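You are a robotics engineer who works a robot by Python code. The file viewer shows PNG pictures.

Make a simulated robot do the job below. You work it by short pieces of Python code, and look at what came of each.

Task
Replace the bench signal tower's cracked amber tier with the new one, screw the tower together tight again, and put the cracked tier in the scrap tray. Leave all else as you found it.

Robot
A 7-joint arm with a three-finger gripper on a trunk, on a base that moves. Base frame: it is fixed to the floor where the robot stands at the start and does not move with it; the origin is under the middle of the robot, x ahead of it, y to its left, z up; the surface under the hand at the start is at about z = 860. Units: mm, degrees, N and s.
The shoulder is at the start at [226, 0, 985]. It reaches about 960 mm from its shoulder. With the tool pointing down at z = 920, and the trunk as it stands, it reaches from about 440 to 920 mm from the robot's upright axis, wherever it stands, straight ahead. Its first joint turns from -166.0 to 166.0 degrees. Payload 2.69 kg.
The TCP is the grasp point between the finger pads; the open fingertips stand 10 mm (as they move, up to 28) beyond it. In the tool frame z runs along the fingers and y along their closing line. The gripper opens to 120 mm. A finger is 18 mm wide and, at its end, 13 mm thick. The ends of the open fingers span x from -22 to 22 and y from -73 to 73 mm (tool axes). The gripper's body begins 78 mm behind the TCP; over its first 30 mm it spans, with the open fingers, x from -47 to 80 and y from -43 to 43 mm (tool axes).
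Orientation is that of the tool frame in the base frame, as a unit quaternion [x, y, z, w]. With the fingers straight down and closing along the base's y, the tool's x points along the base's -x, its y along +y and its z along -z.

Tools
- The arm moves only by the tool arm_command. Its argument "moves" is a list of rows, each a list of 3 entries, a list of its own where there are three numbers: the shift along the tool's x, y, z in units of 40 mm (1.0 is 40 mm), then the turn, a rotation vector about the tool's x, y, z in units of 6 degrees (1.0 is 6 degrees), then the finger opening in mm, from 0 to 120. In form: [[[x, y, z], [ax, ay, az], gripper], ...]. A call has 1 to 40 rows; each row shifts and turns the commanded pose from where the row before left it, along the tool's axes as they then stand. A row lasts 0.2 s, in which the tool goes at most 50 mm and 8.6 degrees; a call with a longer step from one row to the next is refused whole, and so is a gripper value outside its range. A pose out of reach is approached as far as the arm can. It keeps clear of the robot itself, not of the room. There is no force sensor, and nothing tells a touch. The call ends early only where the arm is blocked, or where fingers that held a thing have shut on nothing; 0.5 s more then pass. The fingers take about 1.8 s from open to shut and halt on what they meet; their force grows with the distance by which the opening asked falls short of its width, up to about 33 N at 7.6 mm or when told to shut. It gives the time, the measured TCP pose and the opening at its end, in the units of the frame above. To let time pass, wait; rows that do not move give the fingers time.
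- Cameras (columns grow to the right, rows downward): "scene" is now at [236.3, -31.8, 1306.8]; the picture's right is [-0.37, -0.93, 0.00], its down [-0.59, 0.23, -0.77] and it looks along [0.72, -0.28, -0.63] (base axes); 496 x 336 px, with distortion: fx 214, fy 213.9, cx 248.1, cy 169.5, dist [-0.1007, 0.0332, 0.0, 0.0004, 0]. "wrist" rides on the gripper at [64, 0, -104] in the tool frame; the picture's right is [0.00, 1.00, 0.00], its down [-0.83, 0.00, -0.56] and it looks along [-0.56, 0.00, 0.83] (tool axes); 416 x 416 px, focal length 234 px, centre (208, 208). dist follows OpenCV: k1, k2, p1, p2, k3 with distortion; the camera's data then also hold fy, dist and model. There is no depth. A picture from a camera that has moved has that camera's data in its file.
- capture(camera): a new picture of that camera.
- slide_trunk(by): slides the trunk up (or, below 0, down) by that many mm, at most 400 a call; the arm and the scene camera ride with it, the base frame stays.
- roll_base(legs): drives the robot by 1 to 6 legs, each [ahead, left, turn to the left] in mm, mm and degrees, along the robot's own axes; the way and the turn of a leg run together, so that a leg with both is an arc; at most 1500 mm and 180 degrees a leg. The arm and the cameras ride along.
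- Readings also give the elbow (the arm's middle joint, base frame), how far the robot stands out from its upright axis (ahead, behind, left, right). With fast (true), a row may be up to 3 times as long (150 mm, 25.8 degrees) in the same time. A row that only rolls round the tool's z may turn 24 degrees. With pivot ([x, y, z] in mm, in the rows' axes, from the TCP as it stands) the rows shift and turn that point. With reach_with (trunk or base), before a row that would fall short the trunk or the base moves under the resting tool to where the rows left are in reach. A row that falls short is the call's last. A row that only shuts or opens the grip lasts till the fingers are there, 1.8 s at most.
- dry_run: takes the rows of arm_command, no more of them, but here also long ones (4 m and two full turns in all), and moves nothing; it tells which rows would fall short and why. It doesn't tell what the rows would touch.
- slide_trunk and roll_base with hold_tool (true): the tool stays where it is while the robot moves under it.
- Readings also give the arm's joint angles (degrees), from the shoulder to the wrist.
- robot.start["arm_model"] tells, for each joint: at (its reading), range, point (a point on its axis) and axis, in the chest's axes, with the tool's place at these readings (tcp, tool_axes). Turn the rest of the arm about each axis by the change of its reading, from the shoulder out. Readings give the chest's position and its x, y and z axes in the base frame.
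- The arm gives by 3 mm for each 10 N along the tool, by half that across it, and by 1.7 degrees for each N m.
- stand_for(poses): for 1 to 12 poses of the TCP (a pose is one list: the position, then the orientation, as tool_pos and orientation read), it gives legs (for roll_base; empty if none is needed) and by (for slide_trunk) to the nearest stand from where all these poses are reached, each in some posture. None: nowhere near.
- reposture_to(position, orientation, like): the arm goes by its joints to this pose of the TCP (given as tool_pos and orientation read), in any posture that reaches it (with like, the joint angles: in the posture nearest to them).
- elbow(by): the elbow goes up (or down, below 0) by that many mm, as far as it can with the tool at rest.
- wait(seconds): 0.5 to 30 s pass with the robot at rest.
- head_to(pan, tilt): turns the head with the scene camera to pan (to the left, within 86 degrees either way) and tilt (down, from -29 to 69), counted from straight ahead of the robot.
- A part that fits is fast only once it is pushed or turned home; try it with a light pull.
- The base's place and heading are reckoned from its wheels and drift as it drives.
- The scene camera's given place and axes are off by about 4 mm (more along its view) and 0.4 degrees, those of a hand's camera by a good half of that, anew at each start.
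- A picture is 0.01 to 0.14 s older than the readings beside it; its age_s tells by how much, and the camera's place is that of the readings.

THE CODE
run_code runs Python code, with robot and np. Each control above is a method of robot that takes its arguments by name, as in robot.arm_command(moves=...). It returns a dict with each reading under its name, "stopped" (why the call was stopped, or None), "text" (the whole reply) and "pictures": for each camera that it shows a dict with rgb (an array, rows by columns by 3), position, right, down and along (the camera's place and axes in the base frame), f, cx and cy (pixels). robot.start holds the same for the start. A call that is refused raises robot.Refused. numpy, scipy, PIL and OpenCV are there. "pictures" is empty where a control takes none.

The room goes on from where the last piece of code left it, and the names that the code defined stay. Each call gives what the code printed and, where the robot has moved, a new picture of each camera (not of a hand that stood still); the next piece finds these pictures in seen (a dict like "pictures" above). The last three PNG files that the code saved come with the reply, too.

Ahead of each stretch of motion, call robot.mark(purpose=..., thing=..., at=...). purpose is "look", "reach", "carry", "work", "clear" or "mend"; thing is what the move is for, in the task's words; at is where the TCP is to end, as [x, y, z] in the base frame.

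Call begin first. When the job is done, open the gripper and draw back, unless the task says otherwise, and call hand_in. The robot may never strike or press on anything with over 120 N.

Request:
begin()

```text
The code runs in /workdir/runs/start0.
clock: 0.0
tool_pos: [570.1, 72.2, 1142.9]
orientation: [0.0, 1.0, 0.0, 0.001]
grip_width: 119.8
joint angles: [52.2, 123.8, -52.5, 97.7, -46.9, 115.2, -112.6]
elbow: [423.9, -210.8, 1205.6]
trunk travel left (down, up): [-562.0, 51.0]
robot x, y, heading: [-1.1, 4.1, -0.1]
stands out: [617.0, 306.0, 306.0, 306.0]
chest position: [125.9, -0.2, 984.0]
chest axes: [[1.0, 0.0, 0.0], [0.0, 1.0, 0.0], [0.0, 0.0, 1.0]]
head pan, tilt: [-21.6, 39.4]
at 0 s; pictures: scene, wrist
```

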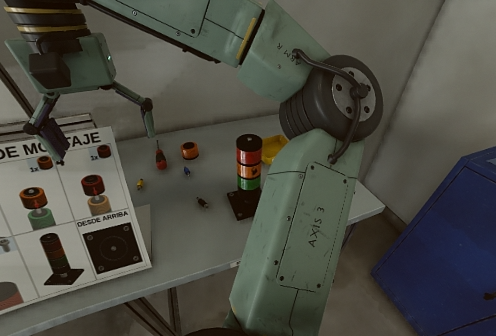

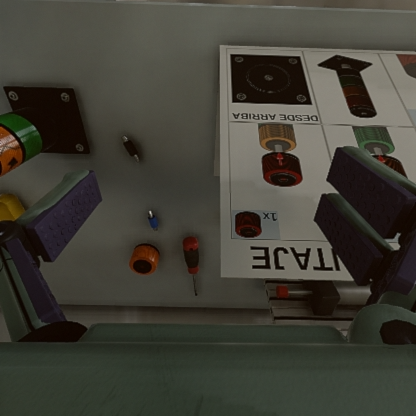

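```python
from PIL import Image
import cv2
print(robot.start.keys())
print(robot.start['text'])
print(robot.start['arm_model'])
def save(rgb,name,scale=3,crop=None,gain=1.0):
    im=rgb
    if crop: im=im[crop[1]:crop[3],crop[0]:crop[2]]
    im=np.clip(im.astype(float)*gain,0,255).astype(np.uint8)
    im=cv2.resize(im,None,fx=scale,fy=scale,interpolation=cv2.INTER_CUBIC)
    Image.fromarray(im).save(name)
P=robot.start['pictures']
for k in P: print(k,{a:b for a,b in P[k].items() if a!='rgb'})
save(P['scene']['rgb'],'a.png',3,gain=1.5)
save(P['wrist']['rgb'][::-1,::-1],'b.png',3,gain=1.8)
```

```text
dict_keys(['stopped', 'text', 'clock', 'tool_pos', 'orientation', 'grip_width', 'joint angles', 'elbow', 'trunk travel left (down, up)', 'robot x, y, heading', 'stands out', 'chest position', 'chest axes', 'head pan, tilt', 'pictures', 'arm_model'])
clock: 0.0
tool_pos: [570.1, 72.2, 1142.9]
orientation: [0.0, 1.0, 0.0, 0.001]
grip_width: 119.8
joint angles: [52.2, 123.8, -52.5, 97.7, -46.9, 115.2, -112.6]
elbow: [423.9, -210.8, 1205.6]
trunk travel left (down, up): [-562.0, 51.0]
robot x, y, heading: [-1.1, 4.1, -0.1]
stands out: [617.0, 306.0, 306.0, 306.0]
chest position: [125.9, -0.2, 984.0]
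chest axes: [[1.0, 0.0, 0.0], [0.0, 1.0, 0.0], [0.0, 0.0, 1.0]]
head pan, tilt: [-21.6, 39.4]
{'at': [52.19, 123.76, -52.55, 97.73, -46.89, 115.16, -112.63], 'range': [[-164.0, 164.0], [-66.0, 124.0], [-147.0, 147.0], [2.0, 147.0], [-164.0, 164.0], [-115.0, 115.0], [-172.0, 172.0]], 'point': [[100.0, 0.0, 100.0], [100.0, 0.0, 0.0], [155.0, -70.9, 60.0], [298.3, -209.9, 217.9], [358.2, -133.1, 288.8], [443.3, 71.4, 393.2], [443.3, 71.4, 323.2]], 'axis': [[0.0, 0.0, -1.0], [-0.7901, -0.613, 0.0], [0.5097, -0.6568, 0.5557], [-0.7509, -0.0243, 0.66], [0.3477, 0.8351, 0.4263], [-0.9231, 0.3846, -0.0006], [0.001, 0.0008, -1.0]], 'slides': [False, False, False, False, False, False, False], 'tcp': [443.5, 71.6, 157.8], 'tool_axes': [[-1.0, -0.0002, -0.001], [-0.0002, 1.0, 0.0008], [0.001, 0.0008, -1.0]]}
scene {'position': array([ 236.3,  -31.8, 1306.8]), 'right': array([-0.3678, -0.9299,  0.    ]), 'down': array([-0.5899,  0.2333, -0.773 ]), 'along': array([ 0.7189, -0.2843, -0.6344]), 'f': 214.0, 'cx': 248.1, 'cy': 169.5, 'fy': 213.9, 'dist': array([-0.1007,  0.0332,  0.    ,  0.0004,  0.    ]), 'model': 'radial', 'age_s': 0.045}
wrist {'position': array([ 505.6,   69.9, 1246.7]), 'right': array([-2.1e-03,  1.0e+00, -3.0e-04]), 'down': array([0.8309, 0.0019, 0.5565]), 'along': array([ 0.5564,  0.0009, -0.8309]), 'f': 234.2, 'cx': 208.0, 'cy': 208.0, 'age_s': 0.038}
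at 0 s; pictures: a.png, b.png
```

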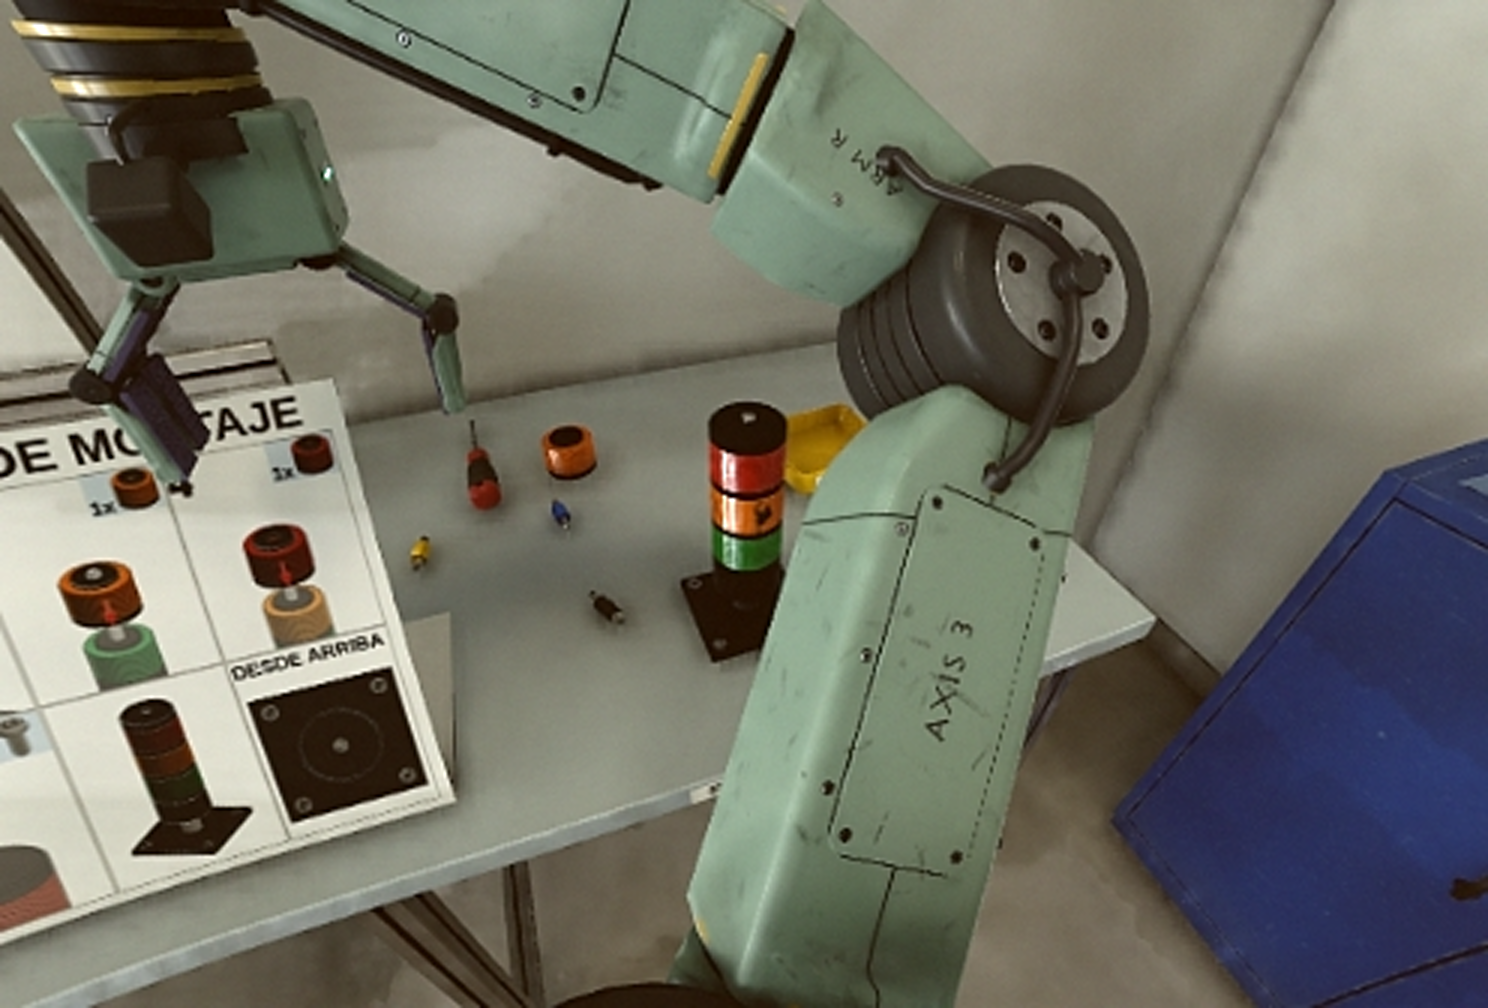

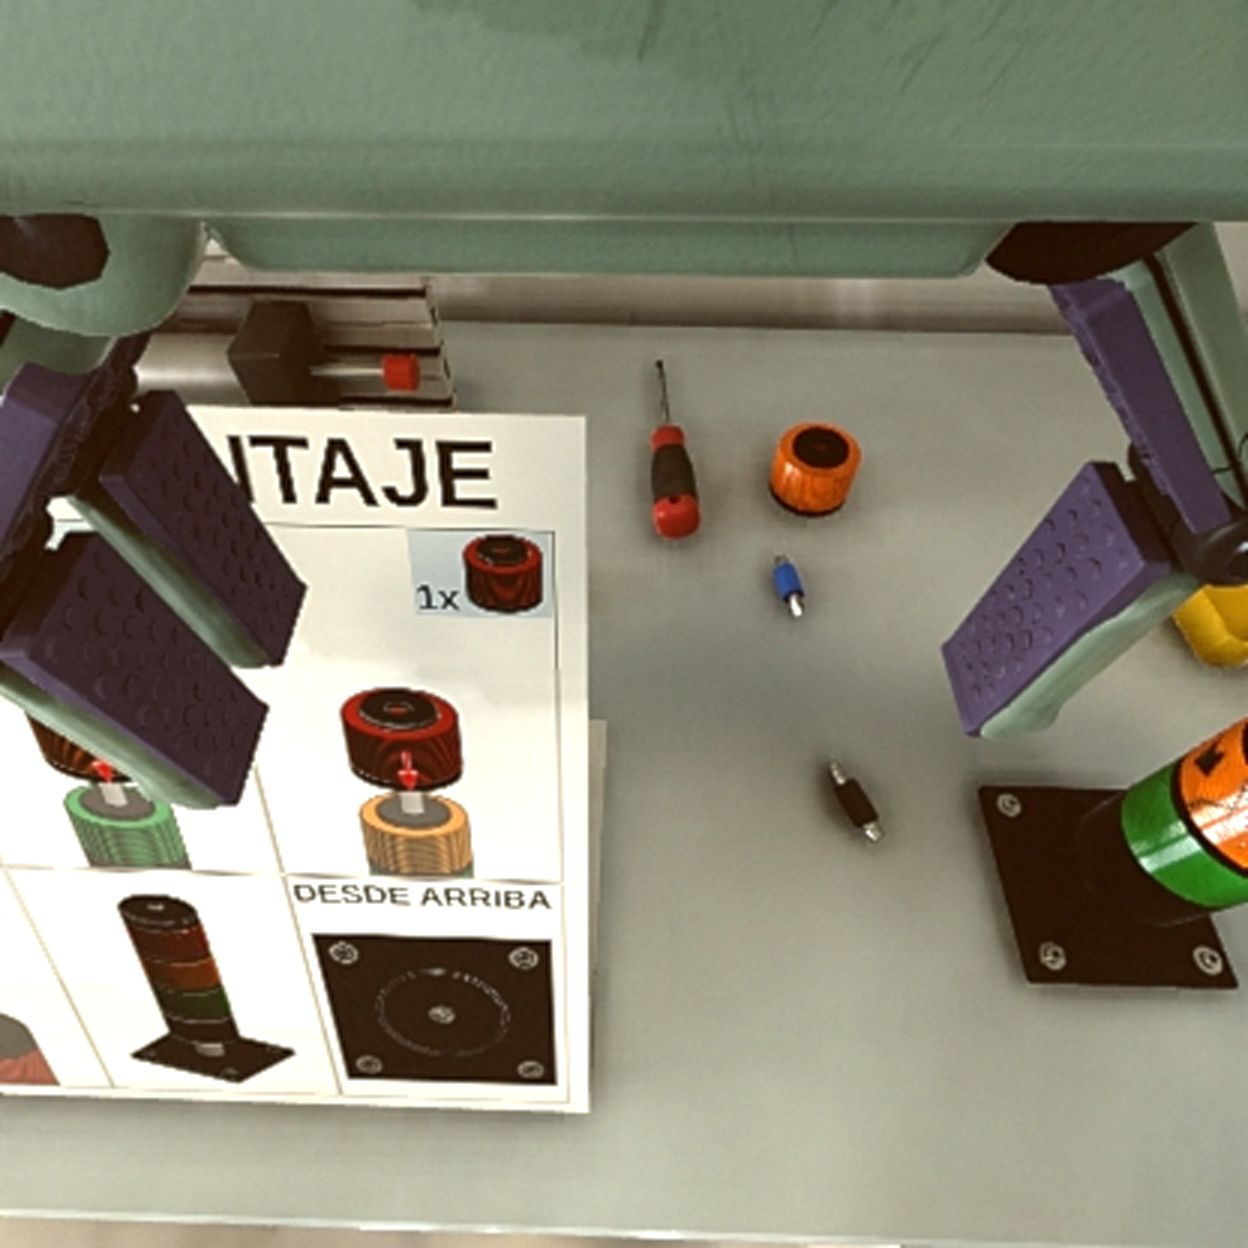

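```python
S0=robot.start['pictures']['scene']; W0=robot.start['pictures']['wrist']
robot.mark(purpose="look",thing="assembly sheet",at=[570,72,1143])
r=robot.head_to(pan=25,tilt=42)
print(r['text'])
c=robot.capture(camera='scene')
S1=c['pictures']['scene']
save(S1['rgb'],'a.png',3,gain=1.3)
```

```text
clock: 1.5
tool_pos: [570.1, 72.2, 1142.9]
orientation: [0.0, 1.0, 0.001, 0.001]
grip_width: 119.8
joint angles: [52.2, 123.8, -52.5, 97.7, -46.9, 115.2, -112.6]
elbow: [423.9, -210.8, 1205.6]
trunk travel left (down, up): [-562.0, 51.0]
robot x, y, heading: [-1.1, 4.1, -0.1]
stands out: [617.0, 306.0, 306.0, 306.0]
chest position: [125.9, -0.2, 984.0]
chest axes: [[1.0, 0.0, 0.0], [0.0, 1.0, 0.0], [0.0, 0.0, 1.0]]
head pan, tilt: [24.9, 42.0]
at 2 s; pictures: scene, wrist, a.png
```

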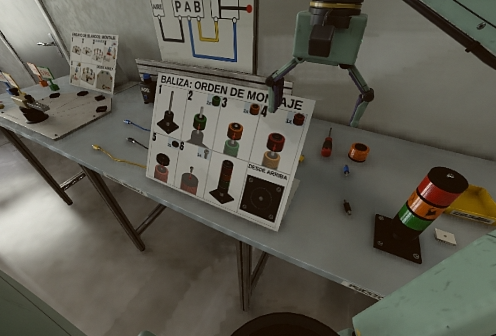

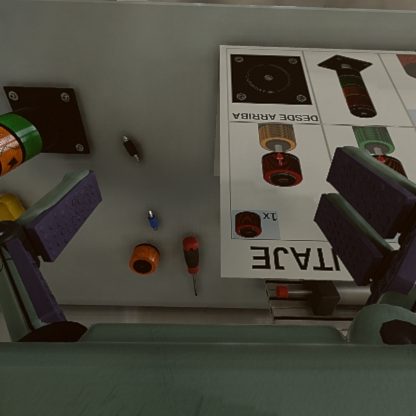

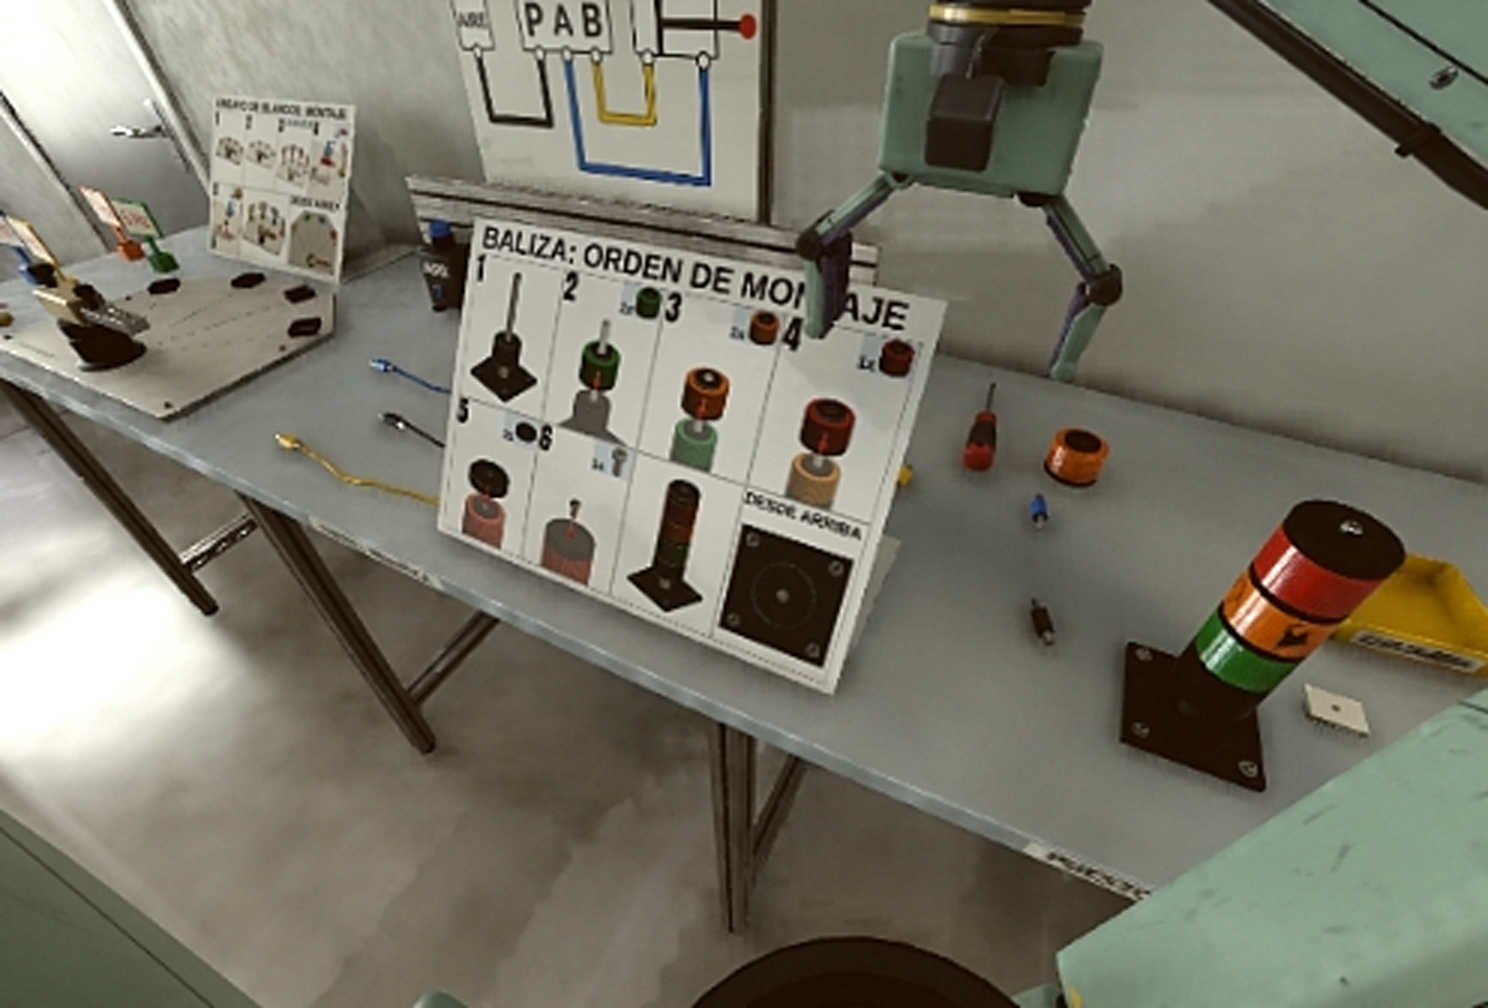

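```python
def cap(cam,n=6):
    ps=[robot.capture(camera=cam)['pictures'][cam] for i in range(n)]
    p=dict(ps[-1]); p['rgb']=np.mean([q['rgb'].astype(float) for q in ps],0); p['sd']=np.std([q['rgb'].astype(float) for q in ps],0).mean()
    return p
import time
t=time.time()
S1=cap('scene',4); print(S1['sd'], time.time()-t)
def save(rgb,name,scale=3,crop=None,gain=1.0,gamma=1.0):
    im=rgb
    if crop: im=im[crop[1]:crop[3],crop[0]:crop[2]]
    im=np.clip(im.astype(np.float32)*gain/255,0,1)**gamma*255
    im=cv2.resize(im,None,fx=scale,fy=scale,interpolation=cv2.INTER_LANCZOS4)
    Image.fromarray(np.clip(im,0,255).astype(np.uint8)).save(name)
save(S1['rgb'],'a.png',7,(140,65,320,235),1.3,0.8)
save(S1['rgb'],'b.png',7,(310,115,496,275),1.3,0.7)
save(S0['rgb'],'c.png',8,(130,120,300,230),1.3,0.7)
```

```text
0.6170304329341716 1.024190902709961
at 2 s; pictures: a.png, b.png, c.png
```

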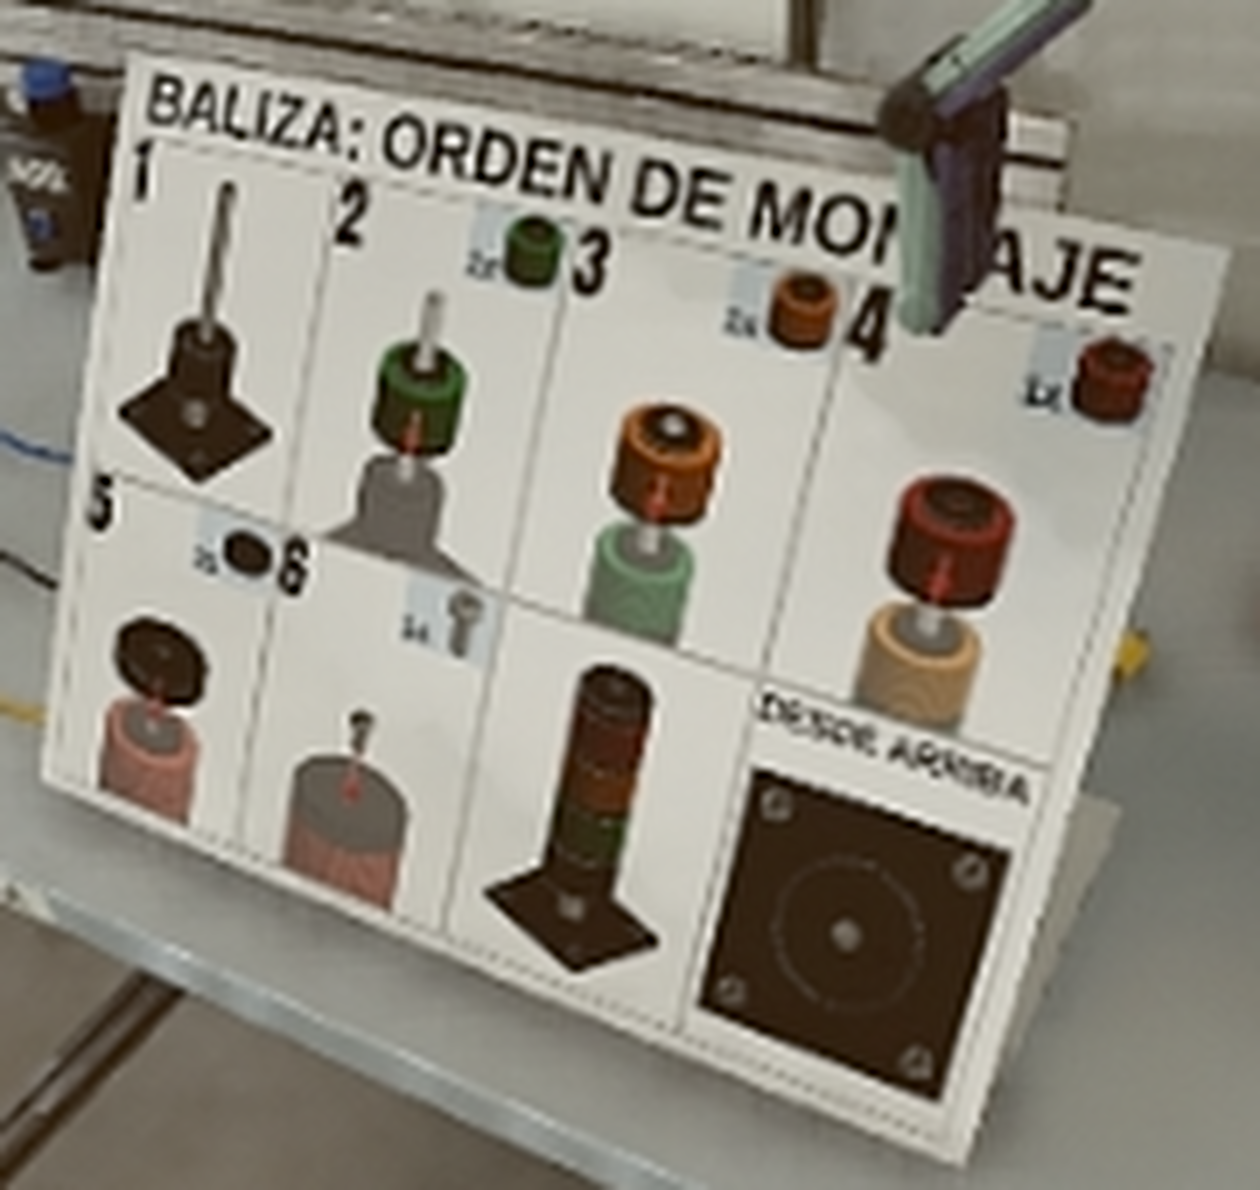

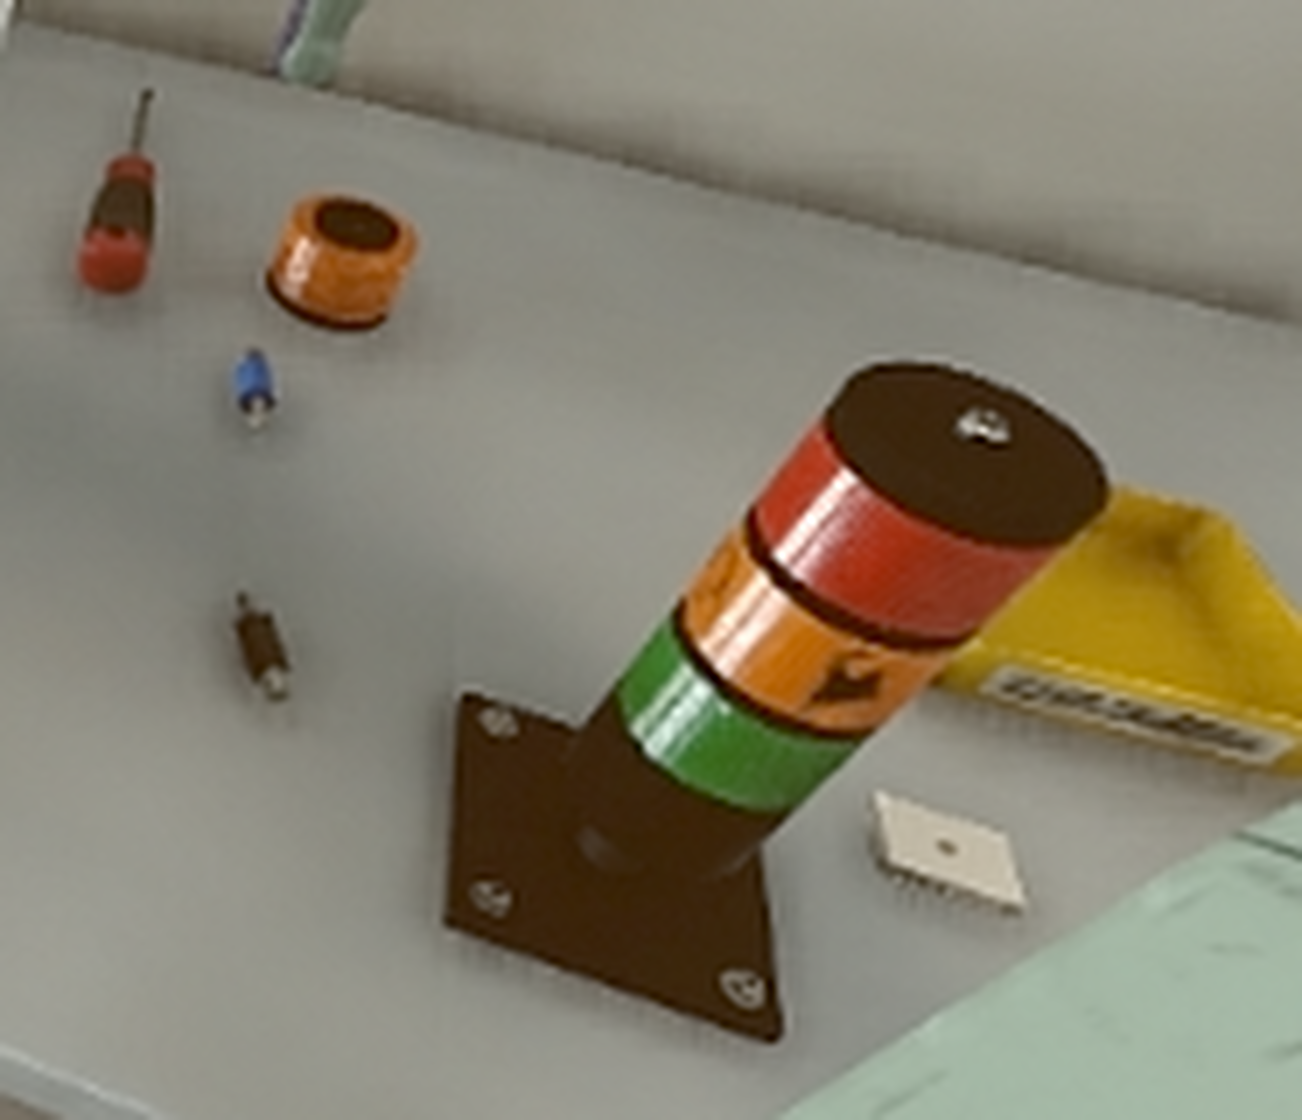

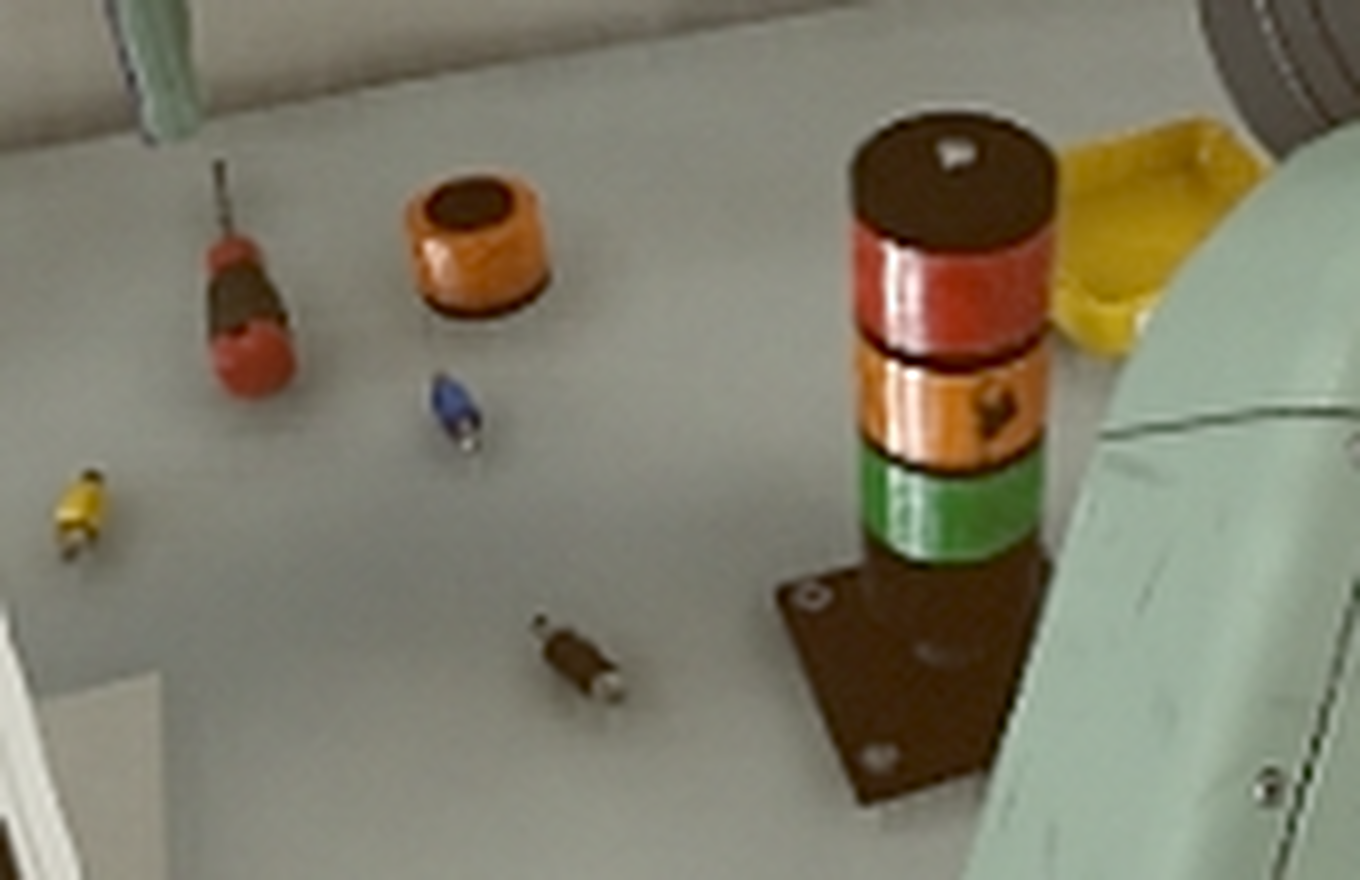

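```python
from scipy.spatial.transform import Rotation as Rot
from scipy.optimize import least_squares
np.set_printoptions(precision=2,suppress=True,linewidth=150)
def ray(p,u,v):
    K=np.array([[p['f'],0,p['cx']],[0,p.get('fy',p['f']),p['cy']],[0,0,1]])
    d=np.array(p.get('dist',np.zeros(5)),float)
    xy=cv2.undistortPointsIter(np.array([[[u,v]]],float),K,d,None,None,(3,100,1e-9))[0,0]
    r=xy[0]*p['right']+xy[1]*p['down']+p['along']
    return np.array(p['position'],float),r/np.linalg.norm(r)
def onz(p,u,v,z):
    o,r=ray(p,u,v); return o+r*(z-o[2])/r[2]
def proj(p,X):
    X=np.atleast_2d(np.array(X,float))-p['position']
    x=X@p['right']/(X@p['along']); y=X@p['down']/(X@p['along'])
    k1,k2,p1,p2,k3=p.get('dist',np.zeros(5)); r2=x*x+y*y; s=1+k1*r2+k2*r2**2+k3*r2**3
    xd=x*s+2*p1*x*y+p2*(r2+2*x*x); yd=y*s+p1*(r2+2*y*y)+2*p2*x*y
    return np.squeeze(np.c_[p['f']*xd+p['cx'],p.get('fy',p['f'])*yd+p['cy']])
def tri(obs):
    A=np.zeros((3,3));b=np.zeros(3)
    for p,u,v in obs:
        o,r=ray(p,u,v);M=np.eye(3)-np.outer(r,r);A+=M;b+=M@o
    X=np.linalg.solve(A,b)
    return X,[np.round(proj(p,X)-[u,v],1) for p,u,v in obs]
W0=cap('wrist',4)
# pixel coords: continuous convention (pixel centre at +0.5)
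def s1(x,y): return (S1,310+x/7,115+y/7)
def s0(x,y): return (S0,130+x/8,120+y/8)
def w0(x,y): return (W0,416-x/3,416-y/3)
for n,o in dict(screwFL=[s1(498,721),s0(811,596),w0(1008,804)],screwNL=[s1(490,897),s0(878,757),w0(1052,955)],screwNR=[s1(742,988),w0(1208,960)],
  cornerNL=[s1(445,922),s0(863,806),w0(1029,984)],
  newtop=[s1(357,224),s0(468,204),w0(820,447)],tip=[s1(147,90),s0(218,160),w0(659,360)],butt=[s1(113,262),s0(254,362),w0(676,516)],
  blue=[s1(253,382),s0(454,405),w0(787,578)],black=[s1(261,643),s0(578,662),w0(854,802)]).items():
    print(n,*tri(o))
print('holder',onz(*s1(947,847),870))
print('tray',onz(*s1(1210,515),885),onz(*s1(1140,715),872),onz(*s0(1100,355),860))
```

```text
screwFL [ 637.65 -138.63  876.54] [array([0.8, 0.2]), array([-0.7,  0.6]), array([-0.4,  0.5])]
screwNL [ 562.42 -136.3   877.48] [array([0.9, 0.2]), array([-0.7,  0.5]), array([-0.2,  0.4])]
screwNR [ 559.41 -208.18  879.  ] [array([ 0.2, -0.1]), array([ 0.3, -0.1])]
cornerNL [ 551.18 -125.67  870.94] [array([1. , 0.6]), array([-1.2,  0.6]), array([-0.8,  0.9])]
newtop [882.56 -66.29 907.78] [array([ 0.6, -0.1]), array([-0.3,  0.5]), array([0.1, 0.3])]
tip [1038.6    41.41  865.89] [array([ 0.8, -0.2]), array([-0.3,  0.6]), array([0.4, 0.2])]
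butt [844.71  33.76 878.49] [array([ 0.5, -0. ]), array([-0.4,  0.4]), array([-0.1,  0.3])]
blue [796.32 -39.39 869.98] [array([ 0.9, -0.1]), array([-0.5,  0.6]), array([0.1, 0.3])]
black [639.18 -56.07 875.2 ] [array([0.6, 0.5]), array([-0.9,  0.4]), array([-0.5,  0.6])]
holder [ 650.9  -285.13  870.  ]
tray [ 860.33 -410.02  885.  ] [ 742.69 -362.9   872.  ] [ 743.91 -303.32  860.  ]
at 2 s; pictures: none, as the robot has not moved
```

```python
def onaxis(p,u,v,xy):
    o,r=ray(p,u,v); t=((np.array(xy)-o[:2])@r[:2])/(r[:2]@r[:2]); return o+t*r
T=np.array([598.5,-173.5])
print(onaxis(*s1(983,425),T),onaxis(*s0(956,152),T))
print(onaxis(*s0(851,180),T),onaxis(*s0(1059,180),T))
d=(T-S0['position'][:2]);d/=np.linalg.norm(d)
for y in [252,368,476,565]: print(onaxis(*s0(954,y),T-d*29))
print('new',onz(*s0(405,220),905),onz(*s0(545,210),905))
for n,(x,y) in dict(tip=(659,360),neck=(666,428),butt=(677,537),l=(652,515),r=(700,513)).items(): print(n,onz(*w0(x,y),878))
save(W0['rgb'][::-1,::-1],'a.png',12,(200,110,300,215),1.8,0.8)
print(robot.start['arm_model']['range'])
```

```text
[ 598.7  -173.14 1068.22] [ 596.86 -177.56 1070.88]
[ 605.74 -151.09 1063.16] [ 584.53 -202.06 1063.77]
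[ 570.12 -166.33 1058.89]
[ 570.07 -166.45 1021.18]
[ 570.02 -166.57  982.17]
[ 569.98 -166.69  946.67]
new [887.27 -40.51 905.  ] [872.07 -98.42 905.  ]
tip [1020.84   41.37  878.  ]
neck [935.89  38.11 878.  ]
butt [824.77  33.99 878.  ]
l [845.09  50.8  878.  ]
r [847.06  16.86 878.  ]
[[-164.0, 164.0], [-66.0, 124.0], [-147.0, 147.0], [2.0, 147.0], [-164.0, 164.0], [-115.0, 115.0], [-172.0, 172.0]]
at 2 s; pictures: a.png
```

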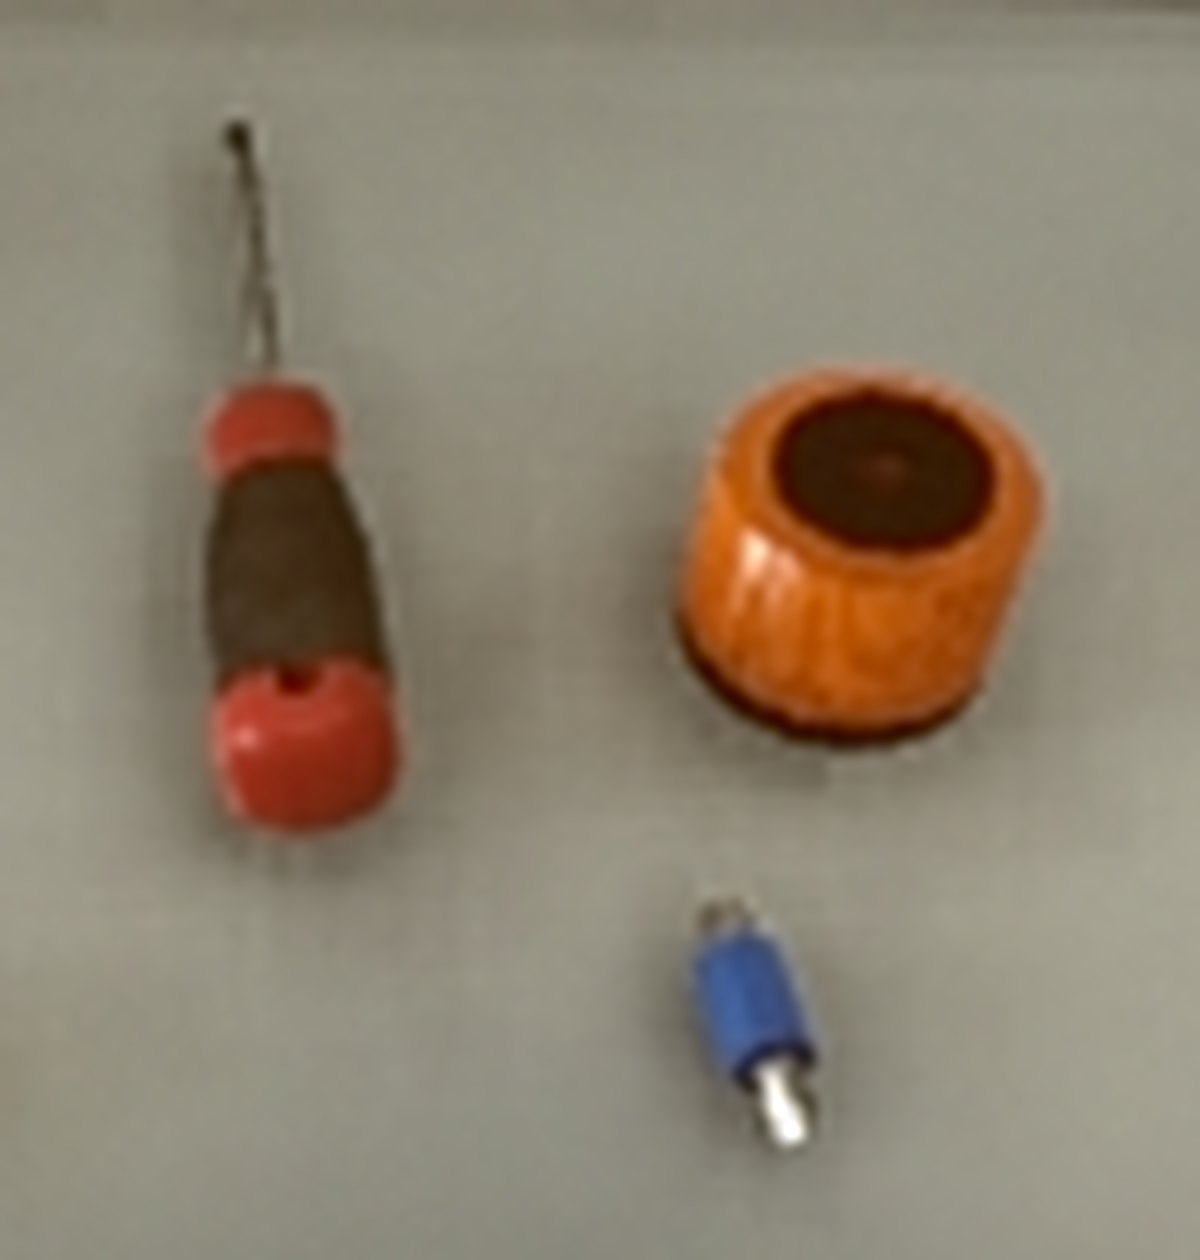

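```python
print('sheet TR',*tri([w0(585,416),(S0,332/3,379/3),(S1,946/3,300/3)]))
print('sheet BR',*tri([w0(589,1112),(S0,455/3,800/3),(S1,834/3,693/3)]))
print('sheet foot',*tri([w0(607,720),(S0,450/3,613/3),(S1,899/3,540/3)]))
print('rail',*tri([(S0,272/3,340/3),(S1,878/3,245/3),w0(425,270)]))
print('wall',onz(*w0(700,328),862),onz(*w0(1000,333),862),'front',onz(*w0(700,1235),862))
AM=robot.start['arm_model']
q0=np.array(AM['at']);pts=np.array(AM['point']);axs=np.array(AM['axis']);axs/=np.linalg.norm(axs,axis=1)[:,None];rng=np.array(AM['range'])
def fk(q,chest=(125.9,-0.2,984.0)):
    R=np.eye(3);t=np.zeros(3);J=[];A=[]
    for i in range(7):
        J.append(R@pts[i]+t+chest);A.append(R@axs[i])
        Ri=Rot.from_rotvec(axs[i]*np.radians(q[i]-q0[i])).as_matrix()
        t=R@(pts[i]-Ri@pts[i])+t;R=R@Ri
    return R@np.array(AM['tcp'])+t+chest,R@np.array(AM['tool_axes']).T,np.array(J),np.array(A)
print(fk(q0)[:3])
print(fk(np.zeros(7)))
print([m for m in dir(robot) if not m.startswith('_')])
```

```text
sheet TR [ 651.29   80.73 1126.81] [array([0.7, 1.1]), array([-1. ,  0.4]), array([1.2, 0.4])]
sheet BR [500.06  83.6  876.44] [array([-1.1,  0.7]), array([-1.3,  0.4]), array([0.4, 0.4])]
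sheet foot [691.2   80.67 868.31] [array([0.2, 0.4]), array([-1. ,  0.4]), array([1. , 0.3])]
rail [ 732.07  138.45 1124.94] [array([-5.1,  2.7]), array([5.5, 1.8]), array([3.8, 6.2])]
wall [1090.55    1.28  862.  ] [1083.56 -271.96  862.  ] front [457.1   38.06 862.  ]
(array([ 569.4,   71.4, 1141.8]), array([[-1., -0.,  0.],
       [-0.,  1.,  0.],
       [-0.,  0., -1.]]), array([[ 225.9,   -0.2, 1084. ],
       [ 225.9,   -0.2,  984. ],
       [ 280.9,  -71.1, 1044. ],
       [ 424.2, -210.1, 1201.9],
       [ 484.1, -133.3, 1272.8],
       [ 569.2,   71.2, 1377.2],
       [ 569.2,   71.2, 1307.2]]))
(array([225.93,  -0.08,  28.52]), array([[-1.,  0.,  0.],
       [ 0.,  1.,  0.],
       [-0.,  0., -1.]]), array([[ 225.9 ,   -0.2 , 1084.  ],
       [ 225.9 ,   -0.2 ,  984.  ],
       [ 225.92,   -0.21,  876.06],
       [ 261.17,   -0.18,  623.97],
       [ 225.86,   -0.11,  508.79],
       [ 225.81,   -0.13,  263.92],
       [ 225.89,   -0.16,  193.92]]), array([[ 0.,  0., -1.],
       [-0., -1.,  0.],
       [-0.,  0., -1.],
       [-0., -1., -0.],
       [-0.,  0., -1.],
       [-0., -1., -0.],
       [ 0.,  0., -1.]]))
['Refused', 'start']
at 2 s; pictures: none, as the robot has not moved
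```

```python
def ik(p,R,qi,chest=(125.9,-0.2,984.0),w=0.002,margin=1):
    lo,hi=rng[:,0]+margin,rng[:,1]-margin
    qi=np.clip(qi,lo+.01,hi-.01)
    def f(q):
        a,b,_,_=fk(q,chest)
        return np.r_[a-p,Rot.from_matrix(b@R.T).as_rotvec()*300,w*(q-qi)]
    def jac(q):
        a,b,J,A=fk(q,chest)
        return np.vstack([np.cross(A,a-J).T*np.pi/180,A.T*300*np.pi/180,w*np.eye(7)])
    s=least_squares(f,qi,jac,bounds=(lo,hi),max_nfev=80)
    return s.x,np.linalg.norm(s.fun[:6])
def Rdrv(psi,th):
    s,c=np.sin(np.radians(th)),np.cos(np.radians(th));a=np.radians(psi)
    z=np.array([s*np.cos(a),s*np.sin(a),-c]);x=np.array([c*np.cos(a),c*np.sin(a),s])
    return np.c_[x,np.cross(z,x),z]
Rdown=np.diag([-1.,1,-1])
def Rz(a): return Rot.from_euler('z',a,degrees=True).as_matrix()
def Ry(a): return Rot.from_euler('y',a,degrees=True).as_matrix()
def Rx(a): return Rot.from_euler('x',a,degrees=True).as_matrix()
Rpick=Rz(2)@Ry(-15)@Rdown
print(Rpick)
qp,e=ik(np.array([856,35,897.]),Rpick,q0);print(qp,e,fk(qp)[2][3])
th=73
tipT=np.array([-165*np.sin(np.radians(th)),0,18+165*np.cos(np.radians(th))])
rs=np.random.RandomState(0)
for ch in [(125.9,0,984),(125.9,0,1030)]:
  print(ch)
  for psi in range(-180,181,20):
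    R=Rdrv(psi,th);p=np.array([598,-173,1066])-R@tipT
    sols=[]
    for k in range(12):
        q,e=ik(p,R,rs.uniform(rng[:,0],rng[:,1]),ch)
        if e<0.5: sols.append(q)
    sols.sort(key=lambda q:-fk(q,ch)[2][3][2])
    print(psi,len(sols),*( [sols[0],fk(sols[0],ch)[2][3]] if sols else []))
```

```text
[[-0.97 -0.03  0.26]
 [-0.03  1.    0.01]
 [-0.26  0.   -0.97]]
[  39.5   106.62  -87.8    82.67  -83.82   83.04 -137.67] 0.0005280371296227955 [ 514.21 -192.21 1088.28]
(125.9, 0, 984)
-180 0
-160 0
-140 4 [-29.32 104.08  55.88  65.48   8.75 107.6   56.17] [ 540.48  143.18 1090.77]
-120 3 [-50.17 114.05  66.7   81.98  -2.47  86.69  63.15] [ 457.69  227.37 1143.49]
-100 5 [-49.88  95.95  43.77  97.41  30.71  73.    30.95] [ 473.58  256.11 1046.65]
-80 8 [-69.93 107.4   48.52 111.17  26.1   50.79  25.99] [ 366.2   307.06 1113.96]
-60 5 [ -87.46  118.95   44.04  122.31 -149.72  -33.23 -171.  ] [ 263.78  301.38 1180.46]
-40 7 [-89.79 122.59  33.72 129.37  68.92  37.25 -41.6 ] [ 246.51  287.48 1202.62]
-20 5 [-42.99 109.91  29.81 130.89 -74.09 -99.17 111.58] [ 477.84  210.89 1135.39]
0 6 [ -37.3   123.     38.67  126.55  -71.24 -114.     95.42] [ 467.5   156.37 1203.18]
20 1 [  88.1    84.18  -21.43  117.27  102.93  -81.3  -165.21] [ 250.74 -360.87  980.12]
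40 7 [108.51  99.73 -45.76 104.64 -30.92  62.58 -26.88] [ 138.5  -340.56 1069.09]
60 3 [ 76.45  84.05 -22.94  90.02 131.38 -94.43 159.56] [ 323.95 -348.17  978.95]
80 5 [ 80.52  96.42 -43.92  73.97 -21.53 100.08 -44.83] [ 308.49 -346.05 1049.49]
100 0
120 0
140 0
160 0
180 0
(125.9, 0, 1030)
-180 0
-160 0
-140 7 [-35.7  106.02  67.27  72.58   2.61 104.01  66.76] [ 522.82  173.34 1142.49]
-120 3 [ -41.57   92.75   49.53   88.26 -157.32  -87.68 -133.8 ] [ 511.92  217.82 1070.16]
-100 7 [ -55.39   94.67   50.48  103.43 -152.88  -68.36 -142.57] [ 451.06  278.38 1081.69]
-80 2 [ -70.96  102.68   51.52  117.35 -150.22  -47.89 -153.44] [ 364.98  318.49 1130.43]
-60 6 [-95.24 123.    48.61 128.9   12.98  24.72  27.37] [ 225.84  290.45 1245.65]
-40 8 [ 104.87  123.    -36.7   136.4  -103.24   91.85   86.41] [ 172.73 -282.35 1249.8 ]
-20 6 [ 135.8   123.    -33.16  138.1    90.05  -46.97 -112.12] [  34.39 -213.11 1250.84]
0 2 [-37.32 120.59  42.31 133.36 109.95 114.   -90.36] [ 476.2   160.97 1235.67]
20 5 [141.13 123.   -54.8  123.59   2.51  33.12 -48.5 ] [  17.53 -204.98 1243.13]
40 4 [103.18  87.58 -41.82 110.73 135.47 -66.59 160.59] [ 166.51 -356.67 1041.05]
60 6 [107.74 107.4  -63.63  96.04  -5.37  73.49 -58.93] [ 152.7  -332.37 1152.61]
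80 4 [ 86.86  95.6  -52.91  80.58 163.   -96.01 127.39] [ 273.46 -354.16 1086.27]
100 1 [ 77.   103.46 -63.88  64.9   -4.88 114.   -65.12] [ 334.7  -330.51 1128.93]
120 0
140 0
160 0
180 0
at 2 s; pictures: none, as the robot has not moved
```

```python
def rows_between(p0,R0,p1,R1,g):
    return [list(R0.T@(p1-p0)/40),list(np.degrees(Rot.from_matrix(R0.T@R1).as_rotvec())/6),float(g)]
def rows_of(poses,p,R):
    out=[]
    for (p1,R1,g) in poses:
        p1=np.array(p1,float);out.append(rows_between(p,R,p1,R1,g));p,R=p1,R1
    return out
st=robot.capture(camera='scene'); print(st.keys(), st['text'])
cp=np.array(r['tool_pos']);cR=Rot.from_quat(r['orientation']).as_matrix()
def drvpose(psi,z=1066,g=30):
    R=Rdrv(psi,th);return (np.array([598,-173,z])-R@tipT,R,g)
pre=[([700,20,1200],cR,60),([856,35,897],Rpick,60),([780,-60,1150],Rpick,30)]
for seq in [[90,70,50,30,10,-10,-30,-50,-70,-90,-110,-130],[60,40,20,0,-20,-40,-60,-80,-100,-120],[-120,-100,-80,-60,-40,-20,0,20,40,60,80]]:
    d=robot.dry_run(moves=rows_of(pre+[drvpose(a) for a in seq],cp,cR))
    print(seq,d)
```

```text
dict_keys(['stopped', 'text', 'taken', 'pictures']) taken
[90, 70, 50, 30, 10, -10, -30, -50, -70, -90, -110, -130] {'stopped': None, 'text': 'would fall short: row 1, 2, 4, 7, 11, 12, 13, 14, 15 (row 1: joint 2, 6 at its end (1 is at the shoulder); short by 143.0 mm and 0.0 degrees; another posture of the arm reaches the last pose; with reach_with the robot looks for a place from which the rows are in reach)', 'would fall short': 'row 1, 2, 4, 7, 11, 12, 13, 14, 15 (row 1: joint 2, 6 at its end (1 is at the shoulder); short by 143.0 mm and 0.0 degrees; another posture of the arm reaches the last pose; with reach_with the robot looks for a place from which the rows are in reach)', 'pictures': {}}
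[60, 40, 20, 0, -20, -40, -60, -80, -100, -120] {'stopped': None, 'text': 'would fall short: row 1, 2, 6, 10, 11, 12, 13 (row 1: joint 2, 6 at its end (1 is at the shoulder); short by 143.0 mm and 0.0 degrees; another posture of the arm reaches the last pose; with reach_with the robot looks for a place from which the rows are in reach)', 'would fall short': 'row 1, 2, 6, 10, 11, 12, 13 (row 1: joint 2, 6 at its end (1 is at the shoulder); short by 143.0 mm and 0.0 degrees; another posture of the arm reaches the last pose; with reach_with the robot looks for a place from which the rows are in reach)', 'pictures': {}}
[-120, -100, -80, -60, -40, -20, 0, 20, 40, 60, 80] {'stopped': None, 'text': 'would fall short: row 1, 2, 4, 5, 6, 7, 8, 9, 10, 11, 12, 13, 14 (row 1: joint 2, 6 at its end (1 is at the shoulder); short by 143.0 mm and 0.0 degrees; another posture of the arm reaches the last pose; with reach_with the robot looks for a place from which the rows are in reach)', 'would fall short': 'row 1, 2, 4, 5, 6, 7, 8, 9, 10, 11, 12, 13, 14 (row 1: joint 2, 6 at its end (1 is at the shoulder); short by 143.0 mm and 0.0 degrees; another posture of the arm reaches the last pose; with reach_with the robot looks for a place from which the rows are in reach)', 'pictures': {}}
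at 2 s; pictures: scene, wrist
```

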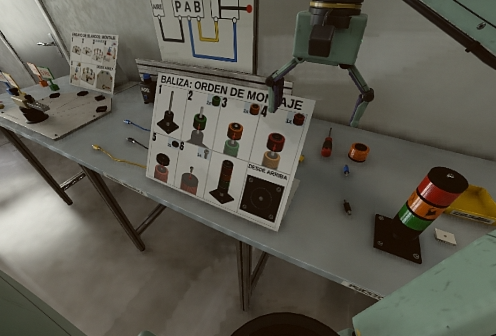

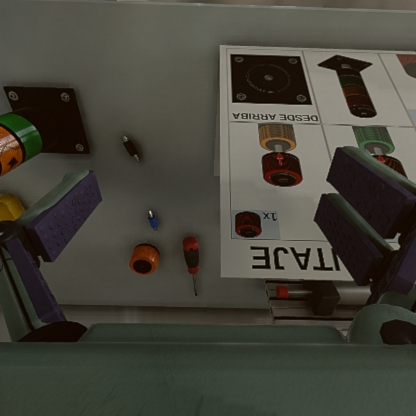

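```python
robot.mark(purpose="reach",thing="screwdriver",at=[856,35,897])
r=robot.head_to(pan=-12,tilt=35)
r=robot.slide_trunk(by=50)
print(r['text'])
S2=cap('scene',4);W2=cap('wrist',4)
save(S2['rgb'],'a.png',3,None,1.3,0.8)
```

```text
clock: 4.2
tool_pos: [569.7, 72.2, 1191.9]
orientation: [0.0, 1.0, 0.001, 0.0]
grip_width: 119.8
joint angles: [52.3, 123.9, -52.6, 97.7, -46.8, 115.1, -112.7]
elbow: [424.0, -209.8, 1254.6]
trunk travel left (down, up): [-612.0, 1.0]
robot x, y, heading: [-1.1, 4.1, -0.1]
stands out: [617.0, 306.0, 306.0, 306.0]
chest position: [126.1, 0.1, 1035.3]
chest axes: [[1.0, 0.0, -0.0001], [0.0, 1.0, 0.0], [0.0001, 0.0, 1.0]]
head pan, tilt: [-11.9, 35.1]
at 4 s; pictures: scene, wrist, a.png
```

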